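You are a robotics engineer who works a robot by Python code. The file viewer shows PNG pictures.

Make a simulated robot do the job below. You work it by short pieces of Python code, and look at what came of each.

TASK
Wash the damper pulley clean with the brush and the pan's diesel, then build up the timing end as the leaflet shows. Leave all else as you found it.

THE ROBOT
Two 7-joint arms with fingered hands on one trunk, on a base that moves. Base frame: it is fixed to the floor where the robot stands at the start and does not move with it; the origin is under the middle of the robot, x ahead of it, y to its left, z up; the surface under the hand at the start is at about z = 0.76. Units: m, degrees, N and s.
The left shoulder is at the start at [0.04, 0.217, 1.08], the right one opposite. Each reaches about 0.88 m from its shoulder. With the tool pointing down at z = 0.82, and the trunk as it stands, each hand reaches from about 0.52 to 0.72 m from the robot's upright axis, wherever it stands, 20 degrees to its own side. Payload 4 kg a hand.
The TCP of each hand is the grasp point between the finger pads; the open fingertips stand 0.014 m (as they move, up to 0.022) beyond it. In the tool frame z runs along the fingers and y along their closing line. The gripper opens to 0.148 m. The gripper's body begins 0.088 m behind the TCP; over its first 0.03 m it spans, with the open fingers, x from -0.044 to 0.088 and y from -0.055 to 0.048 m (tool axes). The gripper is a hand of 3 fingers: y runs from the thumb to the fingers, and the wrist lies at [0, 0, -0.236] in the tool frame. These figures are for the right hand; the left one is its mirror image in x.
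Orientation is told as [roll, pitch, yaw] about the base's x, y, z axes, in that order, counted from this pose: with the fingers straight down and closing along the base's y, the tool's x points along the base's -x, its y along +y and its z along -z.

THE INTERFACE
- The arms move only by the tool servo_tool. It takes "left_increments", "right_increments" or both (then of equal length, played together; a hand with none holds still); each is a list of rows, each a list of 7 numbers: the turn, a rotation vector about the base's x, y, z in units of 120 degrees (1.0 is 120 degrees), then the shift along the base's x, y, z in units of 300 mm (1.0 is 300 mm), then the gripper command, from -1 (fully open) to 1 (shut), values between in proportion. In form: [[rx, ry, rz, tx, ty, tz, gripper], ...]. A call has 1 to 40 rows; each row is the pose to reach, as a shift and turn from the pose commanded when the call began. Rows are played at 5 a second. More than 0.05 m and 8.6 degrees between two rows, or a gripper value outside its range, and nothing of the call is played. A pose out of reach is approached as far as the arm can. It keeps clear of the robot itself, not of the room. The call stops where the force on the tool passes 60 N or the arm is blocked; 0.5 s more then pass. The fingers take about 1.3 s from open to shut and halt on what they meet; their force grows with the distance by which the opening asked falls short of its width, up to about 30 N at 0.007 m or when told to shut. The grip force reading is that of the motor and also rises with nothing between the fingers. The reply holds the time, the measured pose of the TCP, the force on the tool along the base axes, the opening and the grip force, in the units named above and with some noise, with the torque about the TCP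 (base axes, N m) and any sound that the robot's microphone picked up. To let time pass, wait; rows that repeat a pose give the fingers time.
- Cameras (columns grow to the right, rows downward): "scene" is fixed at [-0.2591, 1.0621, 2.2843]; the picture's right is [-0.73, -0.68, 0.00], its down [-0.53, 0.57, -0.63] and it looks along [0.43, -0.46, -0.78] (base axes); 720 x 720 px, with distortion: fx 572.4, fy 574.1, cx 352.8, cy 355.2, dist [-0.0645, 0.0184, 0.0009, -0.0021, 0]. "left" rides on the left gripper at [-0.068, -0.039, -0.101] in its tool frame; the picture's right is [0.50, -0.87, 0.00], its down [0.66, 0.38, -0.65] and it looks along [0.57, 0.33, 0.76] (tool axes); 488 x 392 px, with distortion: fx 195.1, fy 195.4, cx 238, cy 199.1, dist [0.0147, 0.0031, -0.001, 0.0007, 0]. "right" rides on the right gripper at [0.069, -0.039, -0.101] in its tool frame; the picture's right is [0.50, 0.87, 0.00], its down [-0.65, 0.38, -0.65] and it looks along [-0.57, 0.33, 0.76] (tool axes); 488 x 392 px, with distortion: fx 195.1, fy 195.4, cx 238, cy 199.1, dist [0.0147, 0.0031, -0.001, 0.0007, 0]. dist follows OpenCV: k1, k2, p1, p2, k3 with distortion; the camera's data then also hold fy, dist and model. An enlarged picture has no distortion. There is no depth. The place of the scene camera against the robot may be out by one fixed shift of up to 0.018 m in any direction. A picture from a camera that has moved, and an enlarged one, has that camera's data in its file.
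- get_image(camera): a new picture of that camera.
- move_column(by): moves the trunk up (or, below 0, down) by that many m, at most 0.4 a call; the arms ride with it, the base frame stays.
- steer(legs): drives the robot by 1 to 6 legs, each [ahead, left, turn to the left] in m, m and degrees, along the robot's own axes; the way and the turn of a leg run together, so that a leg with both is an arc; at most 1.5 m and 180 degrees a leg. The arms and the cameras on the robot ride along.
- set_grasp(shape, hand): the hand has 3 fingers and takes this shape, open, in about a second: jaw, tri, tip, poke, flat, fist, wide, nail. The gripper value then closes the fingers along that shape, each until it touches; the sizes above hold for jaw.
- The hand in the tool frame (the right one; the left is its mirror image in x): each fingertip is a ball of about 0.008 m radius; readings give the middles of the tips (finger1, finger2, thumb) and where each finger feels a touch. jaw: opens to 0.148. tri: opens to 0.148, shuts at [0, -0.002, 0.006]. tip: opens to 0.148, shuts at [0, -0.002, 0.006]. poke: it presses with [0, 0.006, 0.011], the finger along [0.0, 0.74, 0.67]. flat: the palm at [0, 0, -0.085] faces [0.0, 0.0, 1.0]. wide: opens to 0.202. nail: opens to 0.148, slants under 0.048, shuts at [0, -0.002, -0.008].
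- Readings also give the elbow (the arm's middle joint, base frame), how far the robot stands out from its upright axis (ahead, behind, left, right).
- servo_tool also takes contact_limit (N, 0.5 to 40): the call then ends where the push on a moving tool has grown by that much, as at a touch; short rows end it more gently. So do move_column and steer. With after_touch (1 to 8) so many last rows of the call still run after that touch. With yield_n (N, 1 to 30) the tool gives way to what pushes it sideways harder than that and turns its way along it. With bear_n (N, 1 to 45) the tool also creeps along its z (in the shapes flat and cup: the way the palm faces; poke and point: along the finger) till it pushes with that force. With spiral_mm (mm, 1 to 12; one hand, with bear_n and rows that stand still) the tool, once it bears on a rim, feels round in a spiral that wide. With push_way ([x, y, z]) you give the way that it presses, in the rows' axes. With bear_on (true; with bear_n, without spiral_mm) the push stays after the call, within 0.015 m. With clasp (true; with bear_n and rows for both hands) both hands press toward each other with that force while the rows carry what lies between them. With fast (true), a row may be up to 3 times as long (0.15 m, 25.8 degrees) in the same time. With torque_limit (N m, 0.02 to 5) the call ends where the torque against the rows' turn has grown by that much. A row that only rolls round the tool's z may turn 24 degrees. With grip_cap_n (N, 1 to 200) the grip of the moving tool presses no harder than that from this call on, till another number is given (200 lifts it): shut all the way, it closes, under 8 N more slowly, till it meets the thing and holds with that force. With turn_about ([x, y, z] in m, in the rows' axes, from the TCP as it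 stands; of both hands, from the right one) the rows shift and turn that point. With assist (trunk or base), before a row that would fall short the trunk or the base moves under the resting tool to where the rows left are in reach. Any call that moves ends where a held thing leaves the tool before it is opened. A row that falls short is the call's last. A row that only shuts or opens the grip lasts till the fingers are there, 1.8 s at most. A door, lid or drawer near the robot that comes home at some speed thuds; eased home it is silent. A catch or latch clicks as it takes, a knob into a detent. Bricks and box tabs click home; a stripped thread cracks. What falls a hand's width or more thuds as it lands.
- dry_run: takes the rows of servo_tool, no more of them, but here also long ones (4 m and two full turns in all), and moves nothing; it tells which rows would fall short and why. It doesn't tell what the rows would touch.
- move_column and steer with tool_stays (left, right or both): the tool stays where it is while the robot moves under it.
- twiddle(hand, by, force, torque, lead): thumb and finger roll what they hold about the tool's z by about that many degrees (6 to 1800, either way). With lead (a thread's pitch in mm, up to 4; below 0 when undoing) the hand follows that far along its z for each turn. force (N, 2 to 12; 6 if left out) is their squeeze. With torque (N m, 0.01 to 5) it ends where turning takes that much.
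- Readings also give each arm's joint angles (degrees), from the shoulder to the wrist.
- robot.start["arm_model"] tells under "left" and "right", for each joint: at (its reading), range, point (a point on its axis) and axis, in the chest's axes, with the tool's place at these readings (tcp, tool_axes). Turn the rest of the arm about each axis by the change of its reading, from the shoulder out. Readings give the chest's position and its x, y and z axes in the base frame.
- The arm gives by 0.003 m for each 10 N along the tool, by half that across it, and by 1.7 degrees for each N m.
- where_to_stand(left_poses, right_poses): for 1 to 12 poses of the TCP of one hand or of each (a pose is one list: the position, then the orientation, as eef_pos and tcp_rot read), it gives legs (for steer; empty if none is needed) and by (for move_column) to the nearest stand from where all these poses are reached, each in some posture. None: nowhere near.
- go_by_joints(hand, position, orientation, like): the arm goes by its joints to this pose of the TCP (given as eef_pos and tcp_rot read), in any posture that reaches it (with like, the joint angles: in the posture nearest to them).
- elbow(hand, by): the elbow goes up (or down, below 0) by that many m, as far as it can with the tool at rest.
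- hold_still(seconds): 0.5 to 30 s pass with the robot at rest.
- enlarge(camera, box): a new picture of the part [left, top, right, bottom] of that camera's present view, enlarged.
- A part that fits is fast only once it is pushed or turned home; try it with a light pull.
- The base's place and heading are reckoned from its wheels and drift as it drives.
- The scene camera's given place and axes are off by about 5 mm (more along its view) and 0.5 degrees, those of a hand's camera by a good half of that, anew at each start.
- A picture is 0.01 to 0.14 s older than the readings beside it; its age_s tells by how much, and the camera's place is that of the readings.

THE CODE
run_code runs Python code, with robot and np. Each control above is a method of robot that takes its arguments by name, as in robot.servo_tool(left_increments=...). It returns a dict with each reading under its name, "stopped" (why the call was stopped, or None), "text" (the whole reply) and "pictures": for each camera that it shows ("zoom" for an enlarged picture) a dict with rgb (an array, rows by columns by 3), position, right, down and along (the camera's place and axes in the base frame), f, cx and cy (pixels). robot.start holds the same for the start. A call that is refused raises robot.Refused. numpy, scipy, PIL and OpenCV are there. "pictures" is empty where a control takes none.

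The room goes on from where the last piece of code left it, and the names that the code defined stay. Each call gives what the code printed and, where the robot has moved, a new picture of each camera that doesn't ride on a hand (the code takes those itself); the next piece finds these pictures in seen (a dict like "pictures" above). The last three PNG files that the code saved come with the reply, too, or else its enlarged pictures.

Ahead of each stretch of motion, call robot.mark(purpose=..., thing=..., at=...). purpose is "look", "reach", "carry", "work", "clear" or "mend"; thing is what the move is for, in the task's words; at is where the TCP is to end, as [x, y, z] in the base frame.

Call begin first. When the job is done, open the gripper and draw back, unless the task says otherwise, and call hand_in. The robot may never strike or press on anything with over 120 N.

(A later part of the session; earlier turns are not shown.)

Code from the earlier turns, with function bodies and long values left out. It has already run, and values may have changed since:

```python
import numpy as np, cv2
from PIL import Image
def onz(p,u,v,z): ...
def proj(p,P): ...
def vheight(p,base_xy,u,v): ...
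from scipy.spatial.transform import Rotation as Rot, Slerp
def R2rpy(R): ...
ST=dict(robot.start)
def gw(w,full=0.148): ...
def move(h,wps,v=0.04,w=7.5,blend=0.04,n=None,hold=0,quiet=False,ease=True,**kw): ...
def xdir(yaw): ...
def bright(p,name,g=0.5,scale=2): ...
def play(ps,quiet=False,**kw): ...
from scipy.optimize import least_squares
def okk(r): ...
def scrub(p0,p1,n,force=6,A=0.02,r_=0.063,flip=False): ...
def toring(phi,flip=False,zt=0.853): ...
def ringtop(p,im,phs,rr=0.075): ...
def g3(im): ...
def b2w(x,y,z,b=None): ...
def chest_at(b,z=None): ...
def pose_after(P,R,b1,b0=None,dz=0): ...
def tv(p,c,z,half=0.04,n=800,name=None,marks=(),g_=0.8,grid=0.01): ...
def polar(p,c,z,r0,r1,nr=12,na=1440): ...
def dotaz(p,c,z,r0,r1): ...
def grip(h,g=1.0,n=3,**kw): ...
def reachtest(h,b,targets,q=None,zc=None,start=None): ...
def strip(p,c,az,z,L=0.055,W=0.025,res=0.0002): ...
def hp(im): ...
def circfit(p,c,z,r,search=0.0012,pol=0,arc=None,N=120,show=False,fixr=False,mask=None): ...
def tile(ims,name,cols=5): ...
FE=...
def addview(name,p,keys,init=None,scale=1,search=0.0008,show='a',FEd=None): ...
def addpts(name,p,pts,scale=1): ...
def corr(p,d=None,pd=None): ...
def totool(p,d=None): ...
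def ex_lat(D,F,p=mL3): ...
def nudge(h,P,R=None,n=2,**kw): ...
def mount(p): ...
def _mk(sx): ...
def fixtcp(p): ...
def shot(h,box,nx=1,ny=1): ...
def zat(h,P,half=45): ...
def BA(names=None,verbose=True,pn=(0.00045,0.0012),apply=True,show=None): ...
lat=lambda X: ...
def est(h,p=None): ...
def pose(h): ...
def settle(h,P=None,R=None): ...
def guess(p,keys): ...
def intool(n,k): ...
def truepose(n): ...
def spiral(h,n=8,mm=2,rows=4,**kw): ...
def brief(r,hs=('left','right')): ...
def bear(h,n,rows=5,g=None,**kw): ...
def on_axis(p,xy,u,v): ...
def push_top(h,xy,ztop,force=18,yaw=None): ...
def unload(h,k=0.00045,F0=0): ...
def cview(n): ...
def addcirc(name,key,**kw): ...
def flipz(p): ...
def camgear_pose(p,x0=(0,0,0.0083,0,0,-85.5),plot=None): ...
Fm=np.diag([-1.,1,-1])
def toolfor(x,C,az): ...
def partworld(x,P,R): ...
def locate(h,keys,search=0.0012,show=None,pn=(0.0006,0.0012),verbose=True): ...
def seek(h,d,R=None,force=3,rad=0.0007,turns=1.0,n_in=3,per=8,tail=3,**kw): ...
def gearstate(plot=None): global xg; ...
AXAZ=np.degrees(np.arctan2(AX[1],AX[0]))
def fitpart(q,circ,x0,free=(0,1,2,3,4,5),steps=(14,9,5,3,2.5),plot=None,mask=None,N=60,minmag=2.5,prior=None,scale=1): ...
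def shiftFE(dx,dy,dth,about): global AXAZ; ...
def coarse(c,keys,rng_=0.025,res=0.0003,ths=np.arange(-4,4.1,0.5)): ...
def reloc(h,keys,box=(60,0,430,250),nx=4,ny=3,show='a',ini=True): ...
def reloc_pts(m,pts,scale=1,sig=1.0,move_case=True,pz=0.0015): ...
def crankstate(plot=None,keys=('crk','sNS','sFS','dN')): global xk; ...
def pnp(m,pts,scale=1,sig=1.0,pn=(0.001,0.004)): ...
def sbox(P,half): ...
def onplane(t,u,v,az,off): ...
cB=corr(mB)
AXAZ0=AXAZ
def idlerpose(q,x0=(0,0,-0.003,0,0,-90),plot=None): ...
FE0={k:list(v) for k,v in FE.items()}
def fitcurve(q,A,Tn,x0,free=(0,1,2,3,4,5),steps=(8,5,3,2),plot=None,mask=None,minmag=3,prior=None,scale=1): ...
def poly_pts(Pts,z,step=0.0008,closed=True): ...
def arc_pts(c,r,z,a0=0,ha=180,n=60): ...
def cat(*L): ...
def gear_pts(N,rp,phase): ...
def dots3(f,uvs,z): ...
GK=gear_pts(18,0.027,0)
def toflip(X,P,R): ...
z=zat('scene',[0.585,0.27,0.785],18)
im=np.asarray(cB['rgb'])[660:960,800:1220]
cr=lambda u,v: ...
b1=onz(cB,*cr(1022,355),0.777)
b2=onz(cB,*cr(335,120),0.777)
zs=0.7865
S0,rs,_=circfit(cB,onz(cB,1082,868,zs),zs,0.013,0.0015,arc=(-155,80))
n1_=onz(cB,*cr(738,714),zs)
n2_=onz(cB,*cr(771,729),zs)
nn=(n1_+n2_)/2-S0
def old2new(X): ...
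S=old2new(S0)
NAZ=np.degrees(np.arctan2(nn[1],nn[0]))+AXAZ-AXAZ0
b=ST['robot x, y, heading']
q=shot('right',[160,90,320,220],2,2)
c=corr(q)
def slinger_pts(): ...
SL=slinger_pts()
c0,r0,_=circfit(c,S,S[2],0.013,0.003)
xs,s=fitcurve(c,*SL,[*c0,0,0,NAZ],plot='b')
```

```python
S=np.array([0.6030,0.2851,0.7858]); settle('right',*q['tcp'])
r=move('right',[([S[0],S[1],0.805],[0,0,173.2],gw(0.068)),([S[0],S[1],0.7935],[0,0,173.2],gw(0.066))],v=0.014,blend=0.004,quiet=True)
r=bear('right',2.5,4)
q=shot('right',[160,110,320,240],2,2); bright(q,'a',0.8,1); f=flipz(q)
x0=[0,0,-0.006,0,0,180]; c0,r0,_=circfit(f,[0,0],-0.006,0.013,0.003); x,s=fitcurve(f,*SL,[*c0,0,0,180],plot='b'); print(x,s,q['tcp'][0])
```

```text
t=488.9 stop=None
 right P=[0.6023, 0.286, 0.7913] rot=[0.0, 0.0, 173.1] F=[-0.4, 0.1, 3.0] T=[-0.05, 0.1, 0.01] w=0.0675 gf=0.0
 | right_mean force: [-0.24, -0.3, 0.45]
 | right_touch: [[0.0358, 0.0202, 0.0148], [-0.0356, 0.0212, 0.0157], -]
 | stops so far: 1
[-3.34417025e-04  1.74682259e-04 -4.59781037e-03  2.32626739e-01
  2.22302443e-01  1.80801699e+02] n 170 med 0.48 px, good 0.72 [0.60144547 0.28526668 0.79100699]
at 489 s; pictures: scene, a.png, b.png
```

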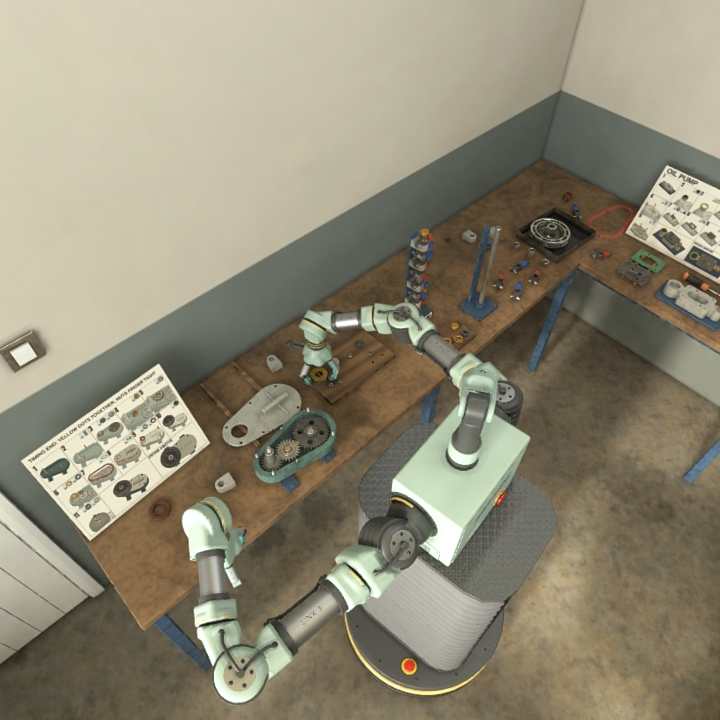

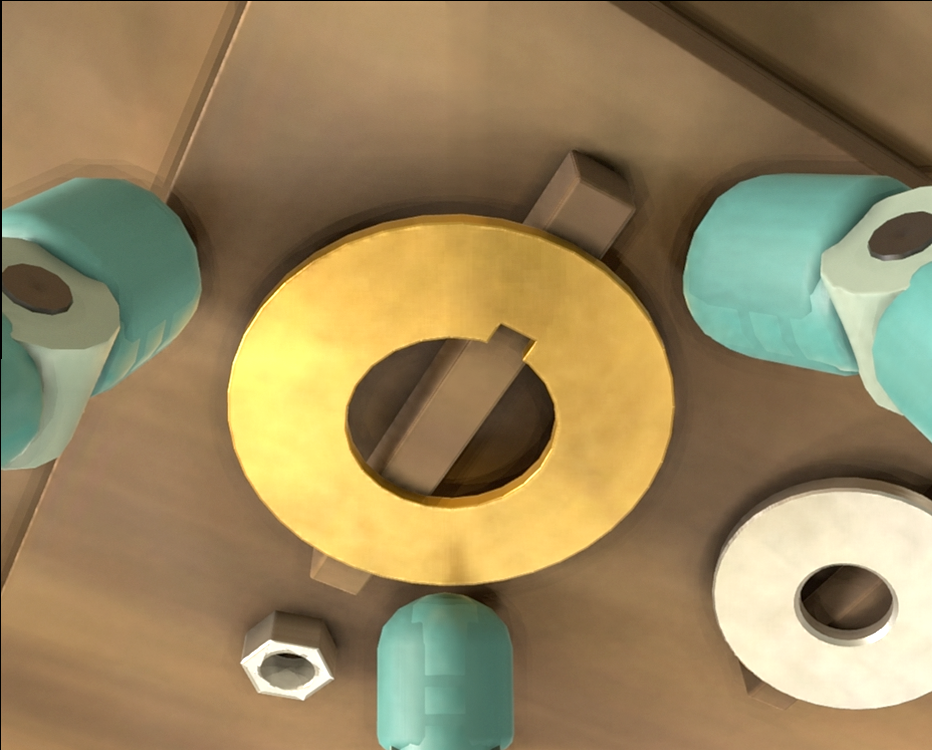

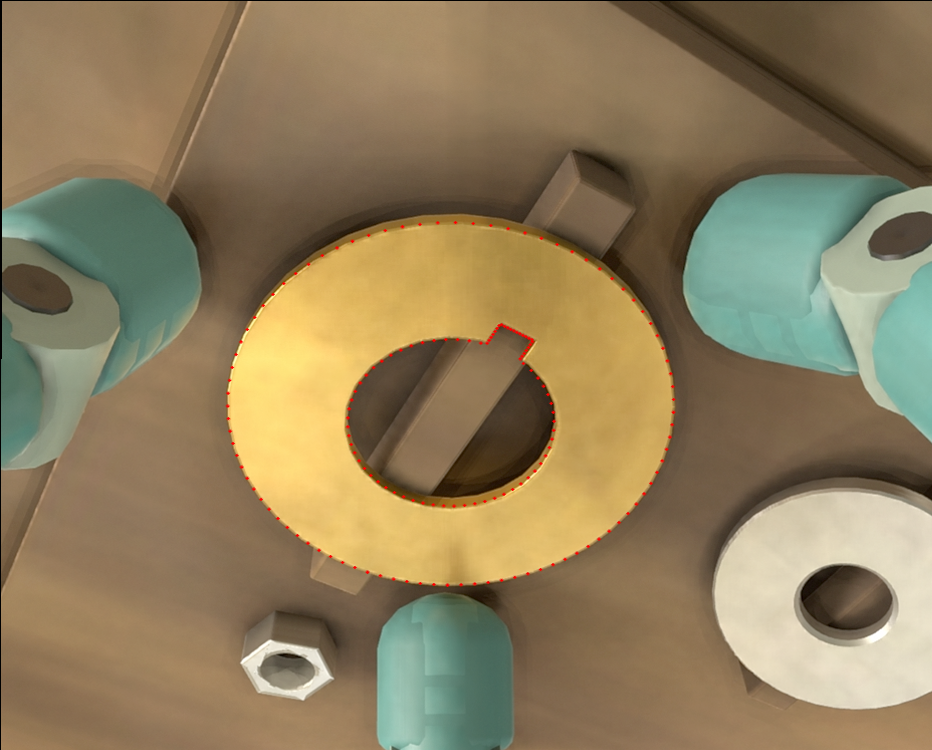

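```python
r=grip('right',1.0,3,grip_cap_n=7)
P=unload('right'); P,R=pose('right')
robot.mark(purpose='carry',thing='brass slinger',at=[FE['crk'][0],FE['crk'][1],0.842])
r=move('right',[(P+[0,0,0.022],None,None)],v=0.008)
q=shot('right',[160,110,320,240],2,2); f=flipz(q); xs,s=fitcurve(f,*SL,x,plot='a',steps=(12,8,5,3,2)); print(xs,s,q['tcp'][0])
```

```text
t=490.3 stop=None
 right P=[0.6026, 0.2862, 0.7909] rot=[0.0, 0.0, 173.1] F=[0.0, -1.0, 3.1] T=[-0.04, 0.01, 0.0] w=0.0521 gf=7.2
 | right_mean force: [-0.31, -0.85, 3.41]
 | right_touch: [[0.0248, 0.0134, 0.0077], [-0.0275, 0.0148, 0.0083], [-0.0003, -0.0247, 0.0046]]
 | stops so far: 1
 tips [[0.0295, 0.0168, 0.0055], [-0.0315, 0.0183, 0.0058], [0.0005, -0.0317, 0.0047]]
t=491.7 stop=None
 right P=[0.6032, 0.2866, 0.8121] rot=[-0.1, 0.0, 173.1] F=[0.2, -0.3, -0.3] T=[0.0, 0.02, -0.01] w=0.0517 gf=7.2
 | right_touch: [[0.0238, 0.0144, 0.0058], [-0.0267, 0.0152, 0.0054], [-0.0015, -0.0248, 0.0052]]
 | stops so far: 1
[ 1.72491681e-03  1.87263810e-03 -4.23482655e-03  3.78977589e-01
  3.49612928e-01  1.83533671e+02] n 151 med 0.60 px, good 0.69 [0.60315148 0.28639408 0.81006417]
at 492 s; pictures: scene, a.png
```

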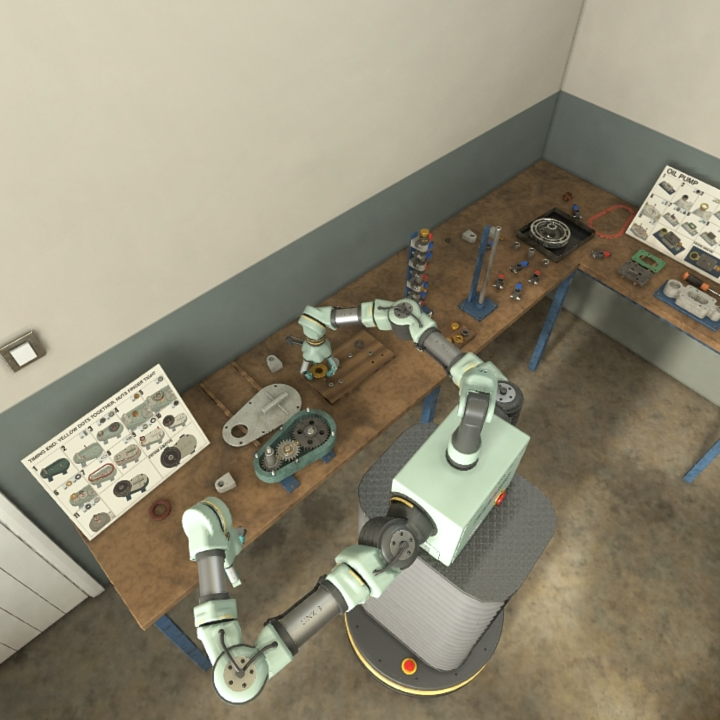

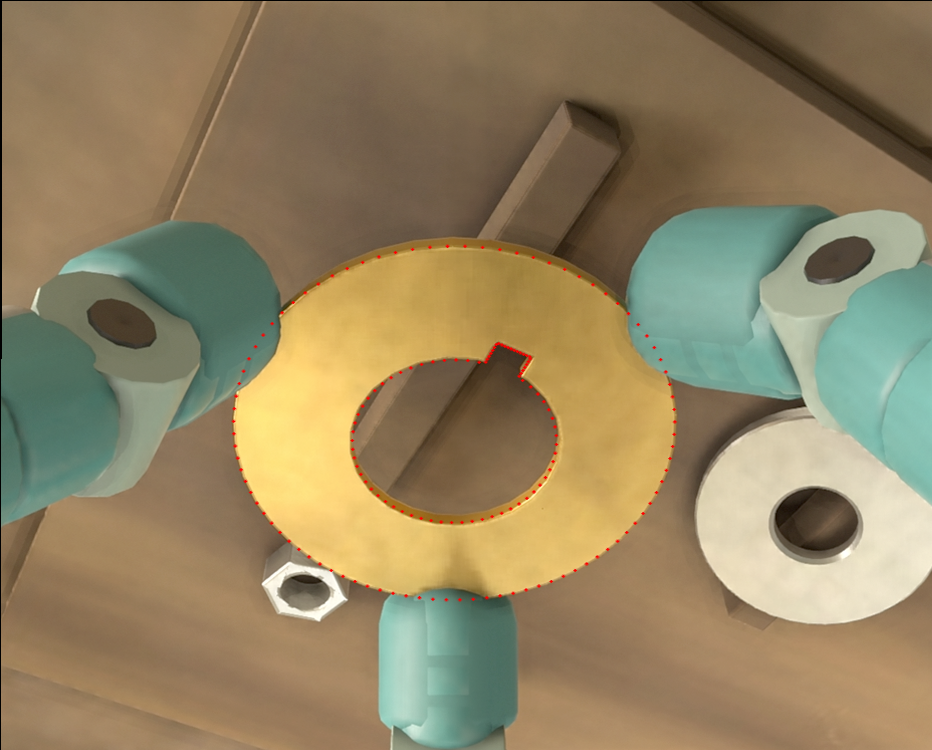

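```python
mT=shot('right',[100,100,488,330],4,3); cT=corr(mT); bright(mT,'b',0.8,1)
for k in ['n1','n2','n3','n4']:
    try: print(k,np.round(FE[k][:3],4),circfit(cT,FE[k],0.7835,0.0042,0.004))
    except Exception as e: print(k,e)
K=np.array(FE['crk'][:3]); P,R=pose('right')
Pg,Rg=toolfor(xs,[K[0],K[1],0.915],AXAZ-180); print(Pg,R2rpy(Rg))
r=move('right',[(P+[-0.01,0.02,0.06],[0,0,165],None),([0.51,0.54,0.935],[0,0,100],None),(Pg+[0,0,0.012],Rg,None),(Pg,Rg,None)],v=0.035,blend=0.03)
Pt,Rt=locate('right',['sFS','sNS','crk','sFB','sNB'],show='a'); print(Pt,Pg)
```

```text
n1 a must be a positive integer unless no samples are taken
n2 [0.5727 0.1549 0.784 ] (array([0.65156702, 0.21720458, 0.7835    ]), np.float64(0.10748737664289336), 0.06)
n3 [0.5263 0.2579 0.784 ] (array([0.52475102, 0.25607537, 0.7835    ]), np.float64(0.0018761187452344841), 0.5)
n4 [0.5415 0.2885 0.784 ] (array([0.54624704, 0.28949288, 0.7835    ]), np.float64(0.004381856415866942), 0.6)
[0.47751565 0.61976597 0.9192342 ] [ 0.35671631  0.3722992  79.91050098]
t=495.5 stop=None
 right P=[0.4763, 0.6173, 0.9184] rot=[0.3, 0.6, 79.7] F=[-0.7, -0.7, -0.4] T=[-0.02, -0.02, -0.01] w=0.0517 gf=7.0
 | right_touch: [[0.0241, 0.0141, 0.0048], [-0.0269, 0.014, 0.0046], [-0.0014, -0.025, 0.0053]]
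 | stops so far: 1
   sFS [-4.8 18.6] r 0.0224 0.15
   sNS [0.1 1. ] r 0.0040 0.17
   crk [ 0.8 -0.2] r 0.0049 0.94
sFB out of view
sNB out of view
[0.47618647 0.61671991 0.91810021] [0.47751565 0.61976597 0.9192342 ]
at 496 s; pictures: scene, b.png, a.png
```

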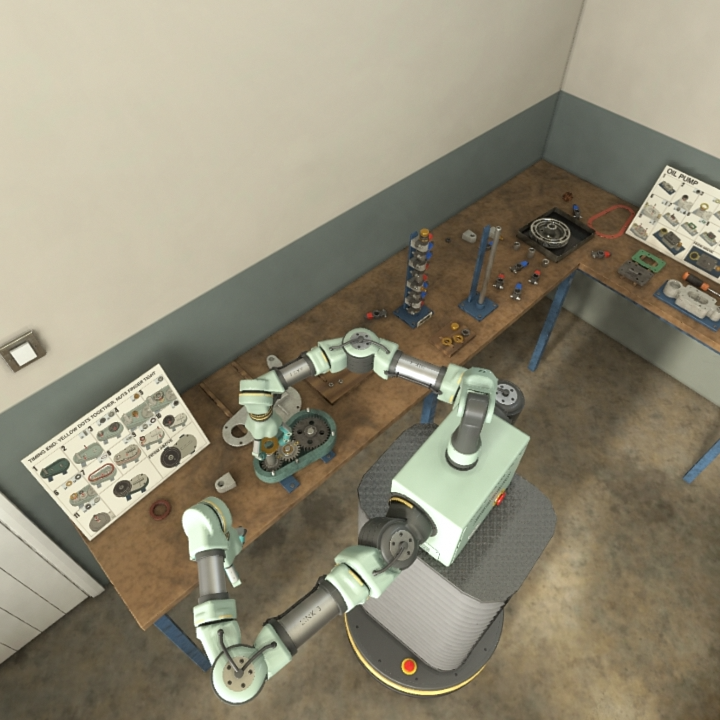

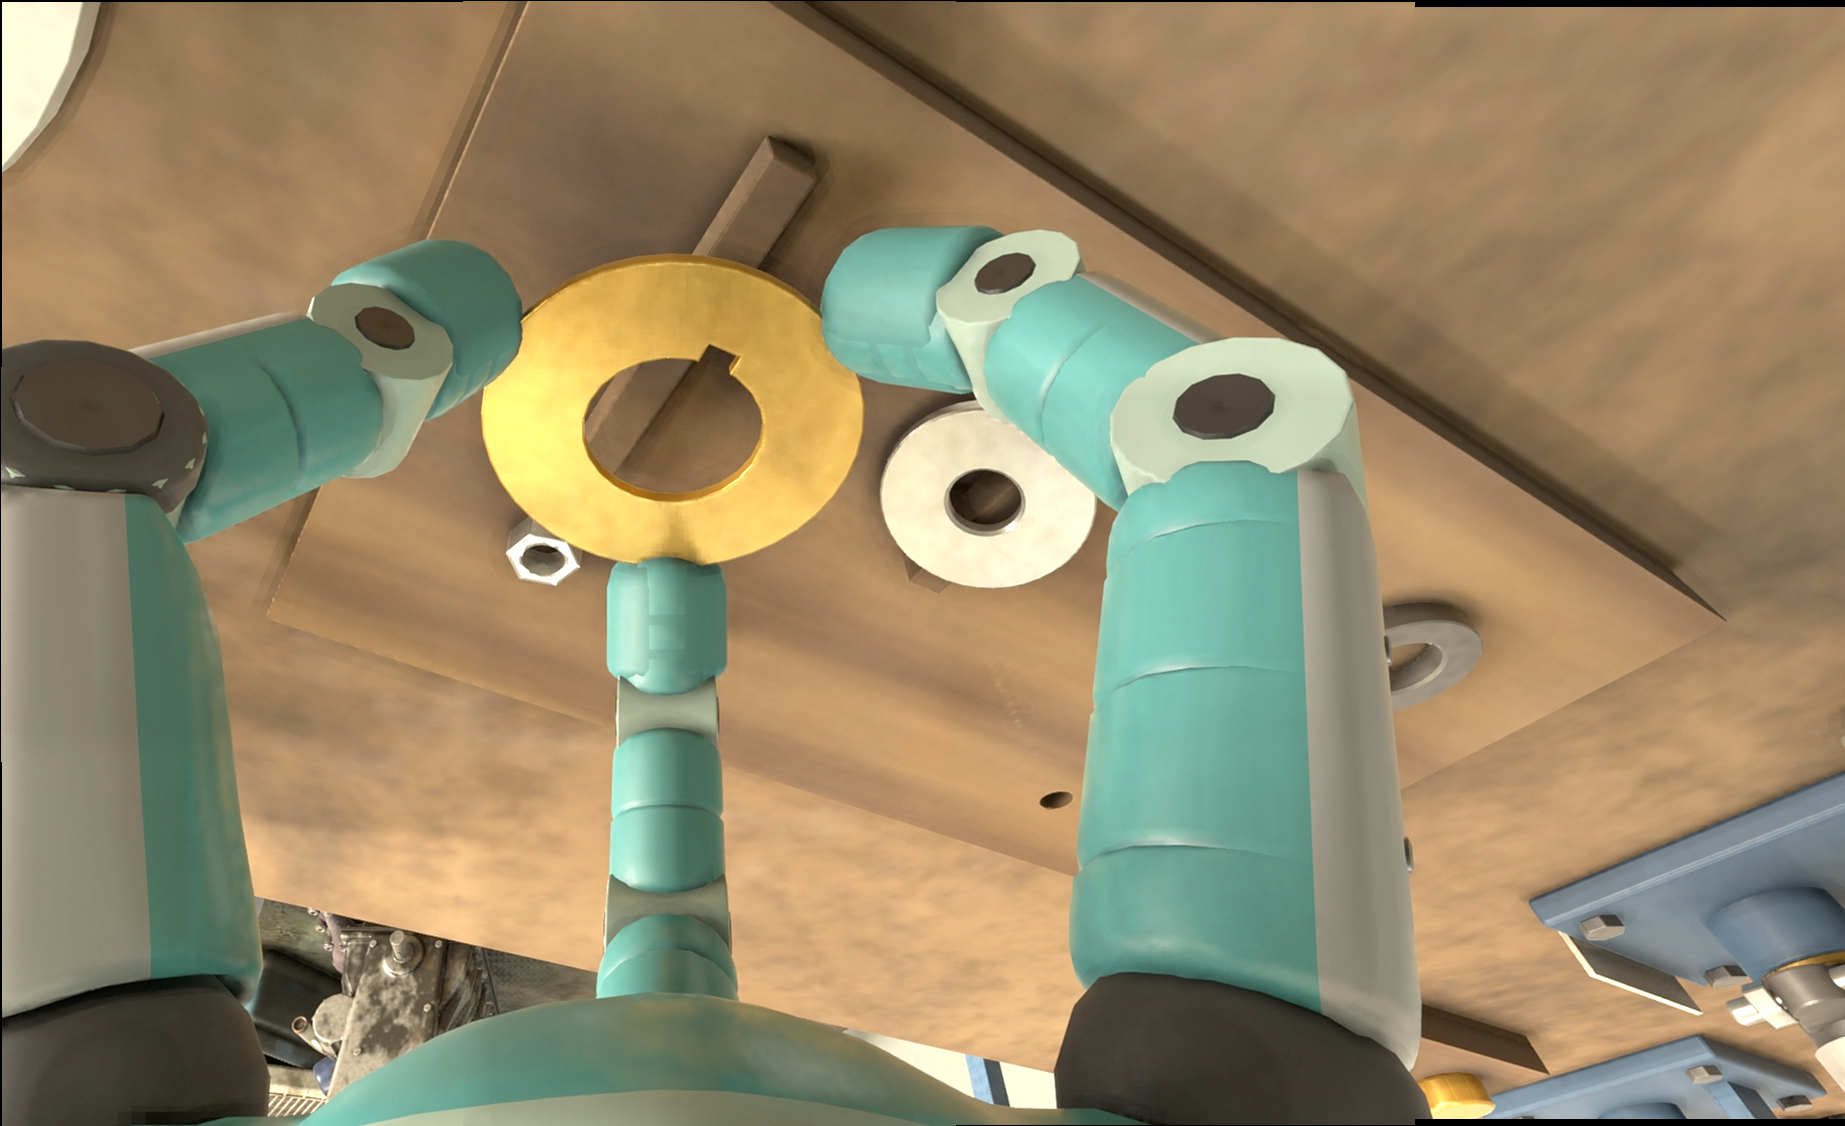

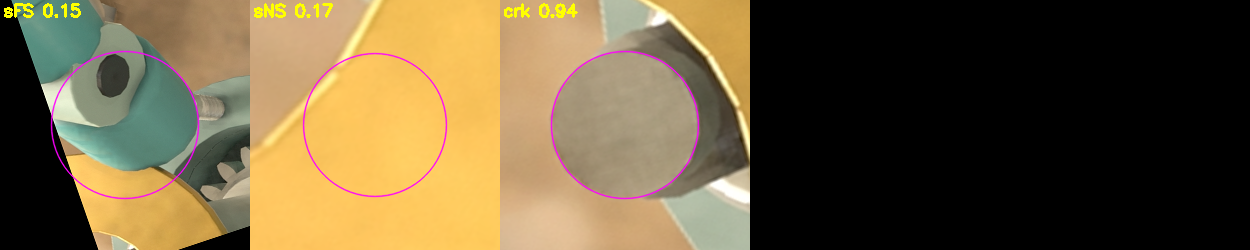

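```python
q=shot('right',[160,110,320,240],2,2); f=flipz(q); xs,s=fitcurve(f,*SL,xs); print(xs,s)
T=np.array([K[0],K[1],0.8875]); Pg,Rg=toolfor(xs,T,AXAZ-180)
r=move('right',[(Pg+[0,0,0.016],Rg,None),(Pg,Rg,None)],v=0.012,blend=0.004)
Pt,Rt=locate('right',['sFS','sNS','crk'],show='a'); print(Pt,Pg)
q=shot('right',[160,110,320,240],3,3); f=flipz(q); xs,s=fitcurve(f,*SL,xs,plot='b'); print(xs,s); print(partworld(xs,Pt,Rt),T,AXAZ-180)
```

```text
[ 2.19773461e-03  2.05807625e-03 -4.70667780e-03  7.18891706e-01
  9.44390689e-01  1.81378951e+02] n 149 med 0.47 px, good 0.66
t=496.7 stop=None
 right P=[0.4786, 0.6211, 0.8935] rot=[0.5, 0.8, 82.2] F=[-0.1, -0.1, -0.4] T=[0.05, -0.02, -0.02] w=0.0517 gf=7.0
 | right_touch: [[0.024, 0.0127, 0.0053], [-0.0258, 0.0144, 0.0054], [-0.0011, -0.0257, 0.0052]]
 | stops so far: 1
   sFS [0.9 0.8] r 0.0028 0.3
   sNS [1.3 0.3] r 0.0031 0.22
   crk [ 0.1 -1.4] r 0.0049 0.97
[0.47798597 0.61961424 0.8926477 ] [0.47774616 0.61937955 0.89221754]
[ 2.10887205e-03  1.82529512e-03 -4.55360909e-03  4.08112365e-01
  8.64816731e-01  1.81916532e+02] n 143 med 0.52 px, good 0.66
(array([0.47641584, 0.62188768, 0.88807817]), array([-7.83859137e-02,  3.38999987e-02, -9.58214100e+01])) [0.47594342 0.62176983 0.8875    ] -96.55814359003742
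at 497 s; pictures: scene, a.png, b.png
```

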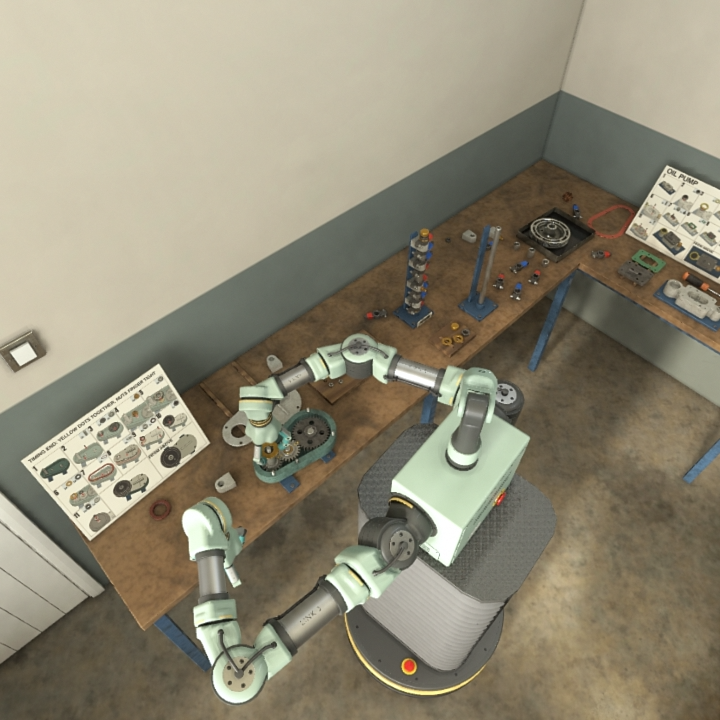

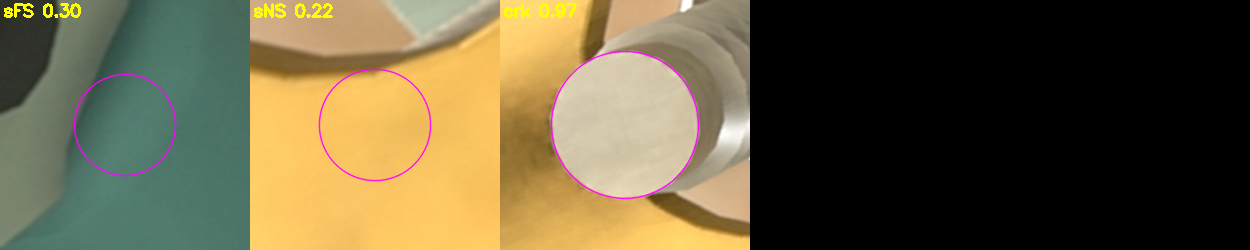

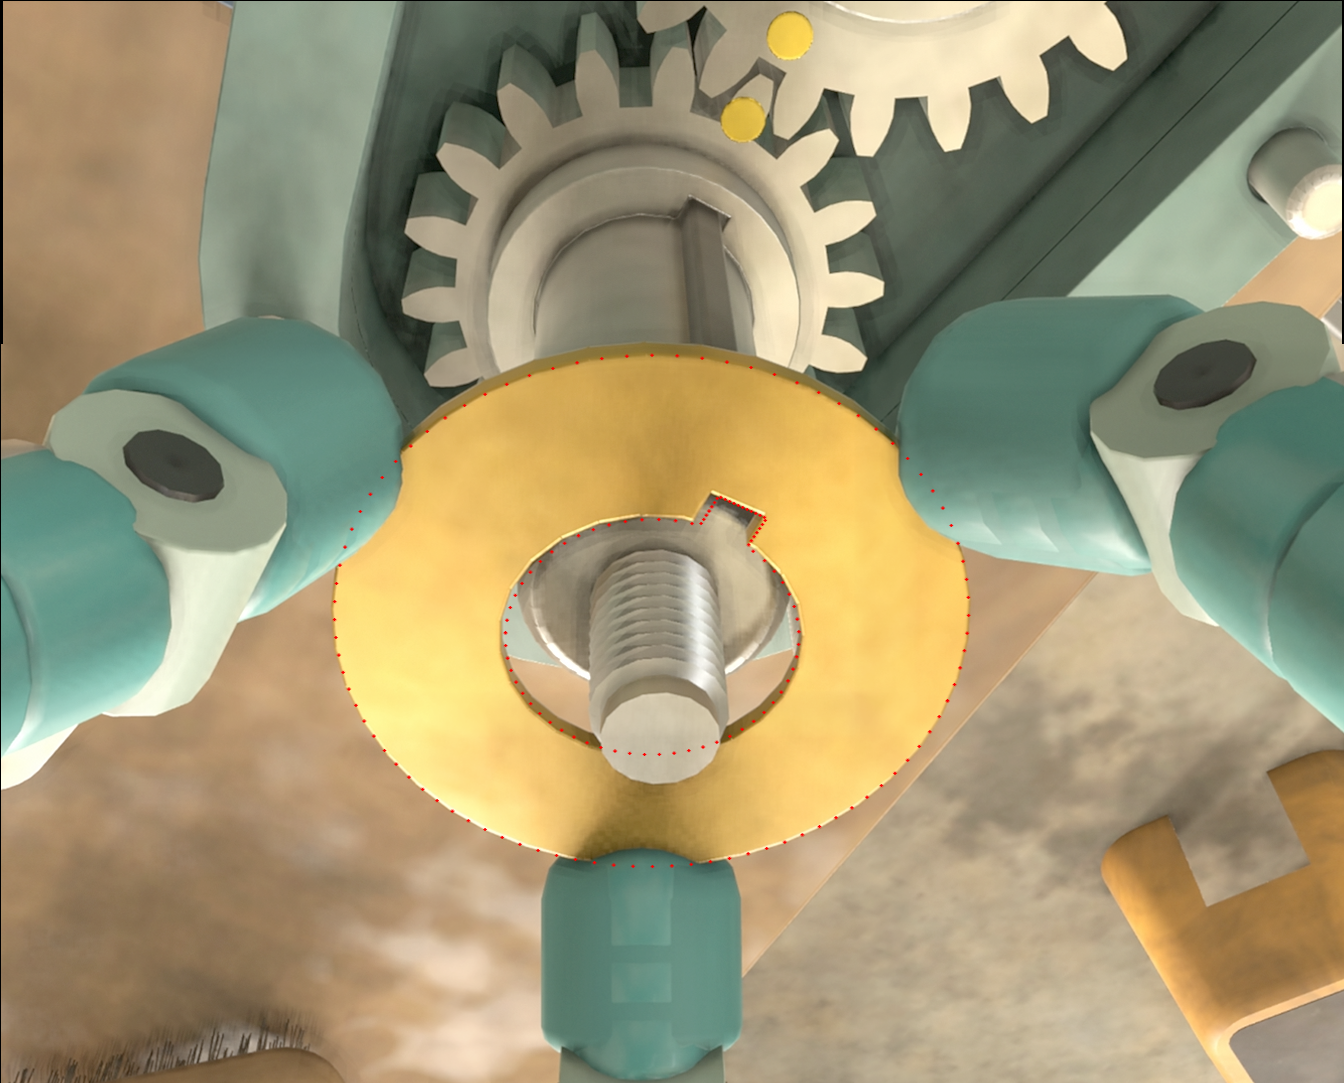

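```python
r=seek('right',[-0.0004,-0.0001],None,force=2,turns=0,n_in=1,tail=17)
q=shot('right',[160,110,320,240],2,2); f=flipz(q); x,s=fitcurve(f,*SL,xs); bright(q,'a',0.8,1); print(x,s,q['tcp'][0])
```

```text
t=501.0 stop=None
 right P=[0.4781, 0.6217, 0.8781] rot=[0.4, 0.8, 82.2] F=[-0.2, -1.5, -0.3] T=[-0.02, -0.05, -0.01] w=0.0520 gf=7.0
 | right_mean force: [-0.06, 0.08, -0.17]
 | right_touch: [[0.0243, 0.0134, 0.0052], [-0.0265, 0.0142, 0.005], [0.0003, -0.0258, 0.0051]]
 | stops so far: 1
[ 2.08403051e-03  1.87812979e-03 -4.59862282e-03  2.73276990e-01
  9.40868783e-01  1.84435006e+02] n 143 med 0.31 px, good 0.72 [0.47792125 0.62177297 0.87747981]
at 501 s; pictures: scene, a.png
```

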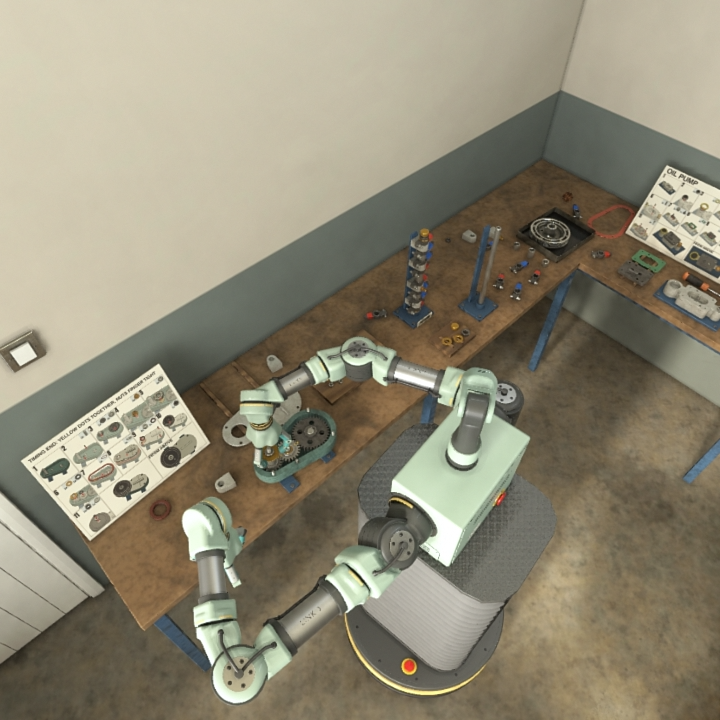

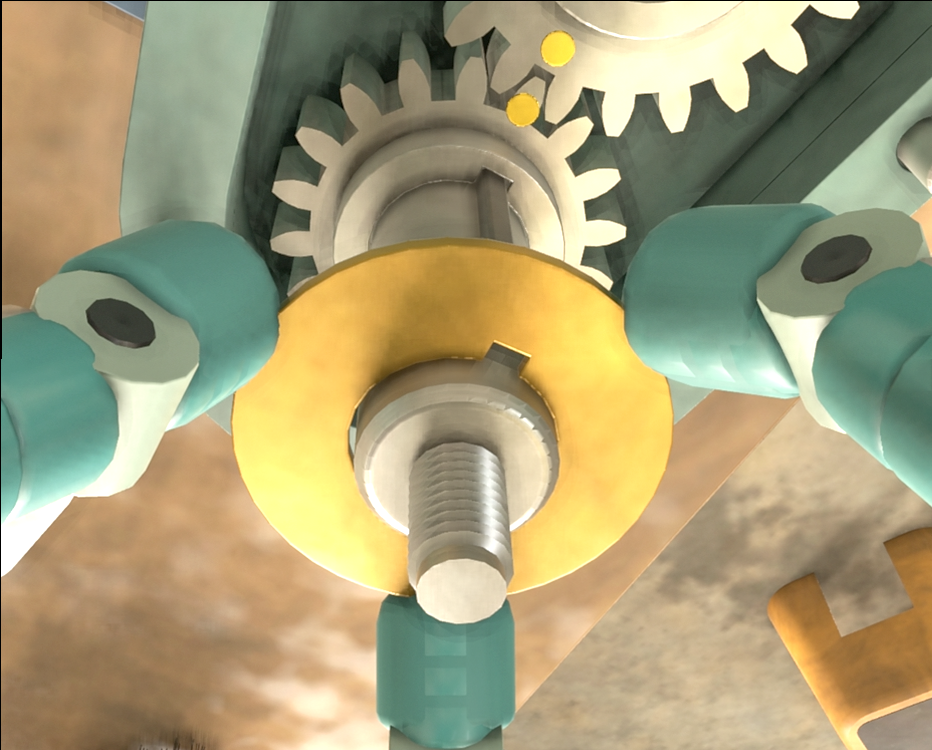

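```python
q=shot('right',[225,130,275,182+0]); 
q=shot('right',[215,132,277,182]); f=flipz(q); bright(q,'a',0.8,2)
zk=0.825-q['tcp'][0][2]
kk=tv(f,[-0.012,0.002],zk,0.008,450,None,grid=0.002); nn=tv(f,[-0.012,0.002],-0.0046,0.008,450,None,grid=0.002)
Image.fromarray(np.hstack([kk,nn])).save('b.png'); print(R2rpy(q['tcp'][1]))
```

```text
[ 0.39196831  0.84018094 82.30997263]
at 501 s; pictures: a.png, b.png
```

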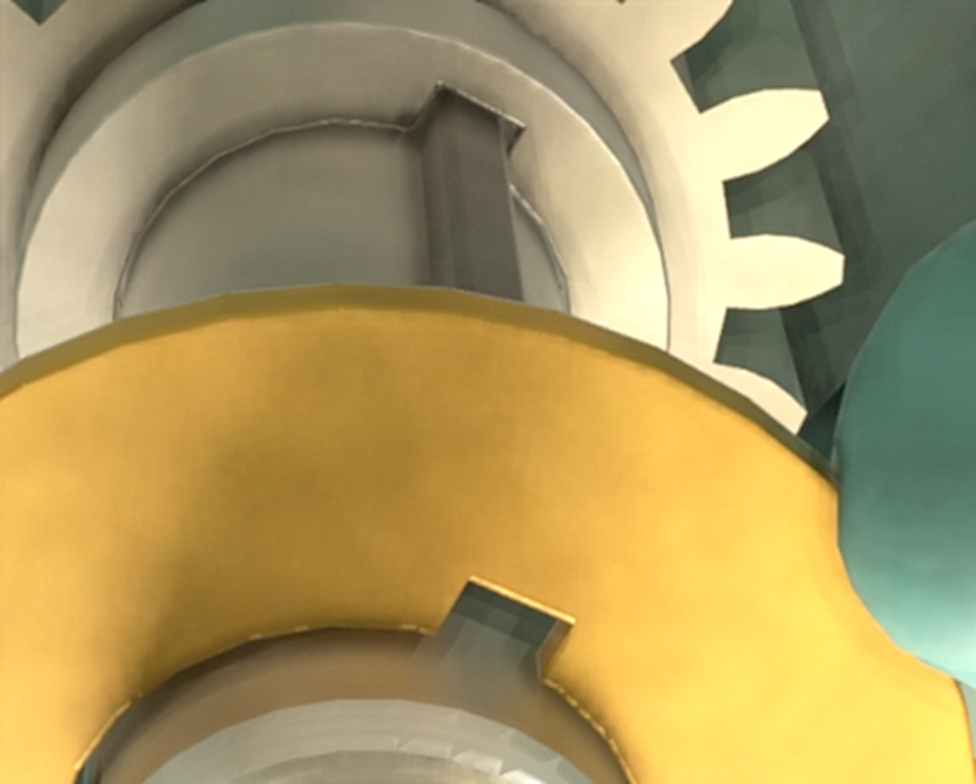

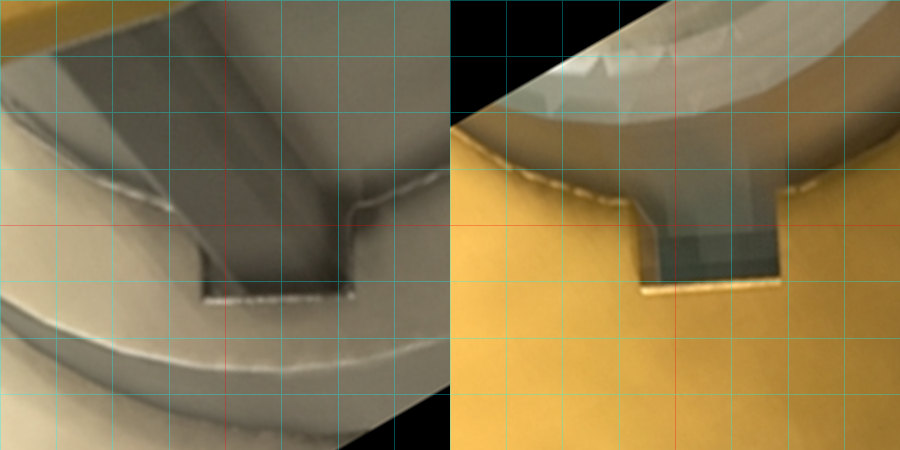

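```python
q=shot('right',[185,115,300,222],3,3); f=flipz(q); P,R=q['tcp']
A,Tn=GK; an=np.degrees(np.arctan2(A[:,1],A[:,0])); keep=np.abs(an+25)<95
x0=np.r_[toflip([K[0],K[1],0.8175],P,R),Rot.from_matrix(Fm@R.T@Rot.from_euler('z',AXAZ-180,degrees=True).as_matrix()).as_euler('xyz',degrees=True)]
x1,s=fitcurve(f,A[keep],Tn[keep],x0,free=(0,1,2,5),plot='a'); print(x0,x1,s,sep='\n')
print(circfit(f,[0.002,0.002],0.901-P[2],0.005,0.001), toflip(K,P,R))
print(fitcurve(f,*SL,x))
```

```text
[ 6.11764535e-04  1.54926839e-03 -5.99892880e-02  4.08531128e-01
  8.32253695e-01 -1.78862275e+02]
[-9.21069555e-04 -6.29428807e-04 -5.48014075e-02  4.08531128e-01
  8.32253695e-01 -1.78928251e+02]
n 84 med 1.13 px, good 0.44
(array([-0.00012391,  0.0017434 ,  0.02352019]), np.float64(0.004881006045143858), 0.98) [-0.00061309  0.00212065  0.02353147]
(array([ 2.05548533e-03,  1.91487784e-03, -4.56812647e-03,  3.01262282e-01,
        8.96703865e-01,  1.84973122e+02]), 'n 138 med 0.48 px, good 0.74')
at 501 s; pictures: a.png
```

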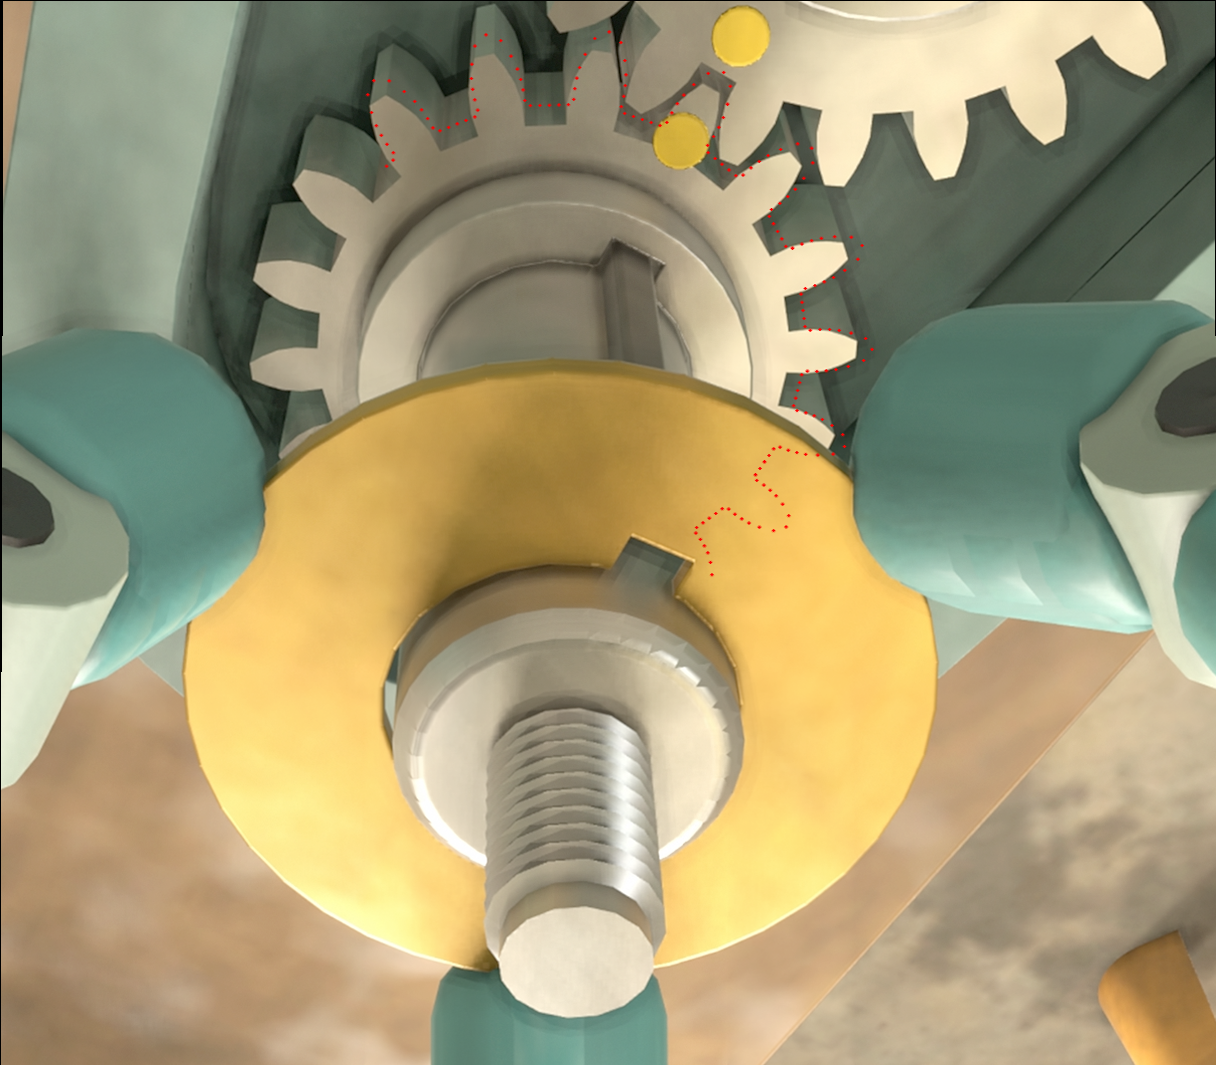

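```python
tp=[(712,87,0),(797,157,-1),(845,253,-2),(856,347,-3),(603,53,1),(487,55,2),(372,101,3),(297,181,4),(254,272,5),(250,368,6)]
def res(x):
    return np.ravel([np.ravel(proj(f,np.array([x[0],x[1],x[2]])+0.0298*xdir(x[3]+20*k)))-[u,v] for u,v,k in tp])
s_=least_squares(res,[0,0,-0.06,181],x_scale=[1e-3,1e-3,1e-3,1]); print(s_.x,np.abs(s_.fun).max())
for z_ in(-0.0046,): print([onz(f,u,v,z_).round(4) for u,v in[(632,536),(694,561)]])
print([onz(f,u,v,s_.x[2]+0.0075).round(4) for u,v in[(613,239),(664,265)]])
```

```text
[ 2.41990124e-03  1.13250408e-03 -6.14110538e-02  1.81999489e+02] 4.862304684028459
[array([-0.0139, -0.0017, -0.0046]), array([-0.0144,  0.0032, -0.0046])]
[array([-0.0138, -0.002 , -0.0539]), array([-0.014 ,  0.0032, -0.0539])]
at 501 s; pictures: none, as the robot has not moved
```

```python
P,R=est('right'); settle('right',P,R); R2=Rot.from_euler('z',-1.0,degrees=True).as_matrix()@R
r=play({'right':[(P+[0.0002,-0.0001,-(P[2]-0.8435)*k/8],R2,1.0) for k in range(1,9)]},contact_limit=2.5)
q=shot('right',[160,110,320,240],2,2); bright(q,'a',0.8,1); print(q['tcp'][0],fitcurve(flipz(q),*SL,x))
```

```text
t=502.5 stop=stopped in row 5 (right hand): the force on the tool changed by as much as was asked; the commanded pose now lies on the row's line, as far along as the tool got
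 right P=[0.4782, 0.6231, 0.8638] rot=[0.6, 0.8, 81.4] F=[1.2, 2.9, -7.2] T=[0.09, 0.01, 0.03] w=0.0469 gf=7.4
 | right_touch: [[0.0236, 0.0148, -0.0047], [-0.0262, 0.0143, 0.0039], [-0.0014, -0.0251, -0.0013]]
 | stops so far: 1
[0.47784792 0.62080247 0.86367776] (array([ 9.78150812e-04,  2.07131593e-03, -3.01693624e-03,  2.66275456e+00,
        1.32828666e+00,  1.87579101e+02]), 'n 80 med 0.59 px, good 0.68')
at 502 s; pictures: scene, a.png
```

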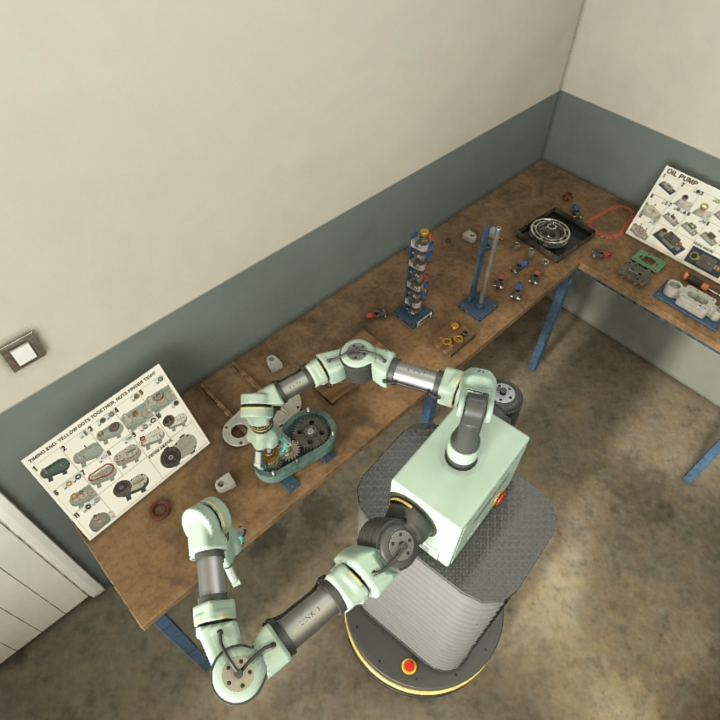

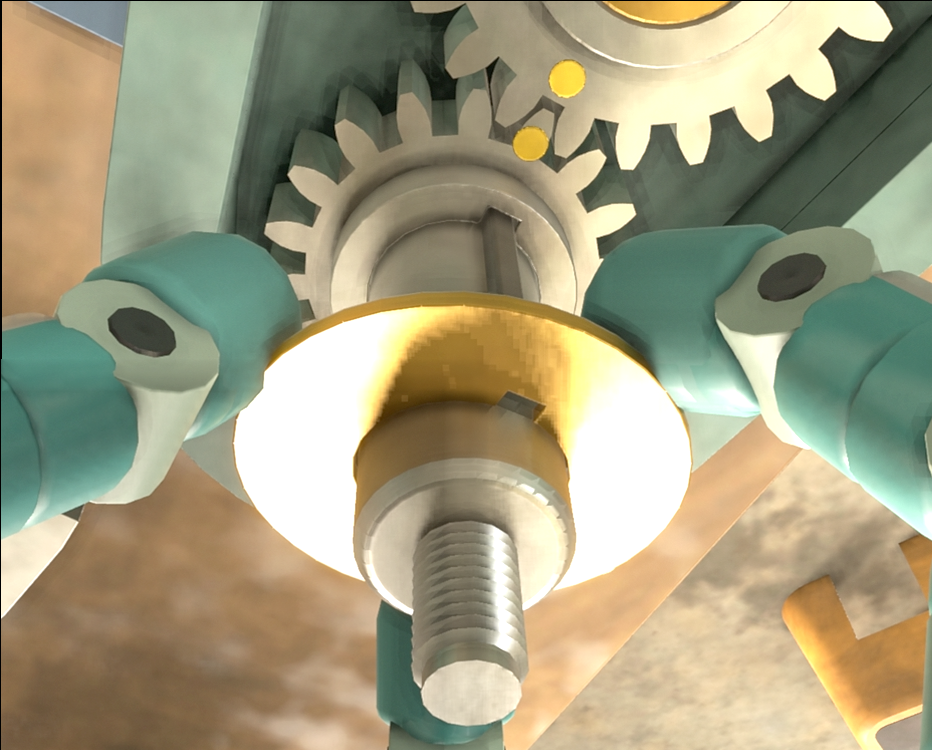

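```python
q=shot('right',[185,125,300,225],3,3); f=flipz(q)
for x0 in([0.001,0.002,0.001,0,12,185],):
    x2,s=fitcurve(f,*SL,[0.001,0.002,0.0005,5,-11,185],plot='a',steps=(20,14,9,5,3)); print(x2,s)
z=zat('scene',[0.452,0.635,0.86],14); bright(z,'b',0.8,1)
```

```text
[ 7.06499555e-04  2.23713587e-03  1.38273397e-03  2.89719651e+00
 -9.79615595e+00  1.81655091e+02] n 118 med 0.83 px, good 0.54
at 502 s; pictures: a.png, b.png
```

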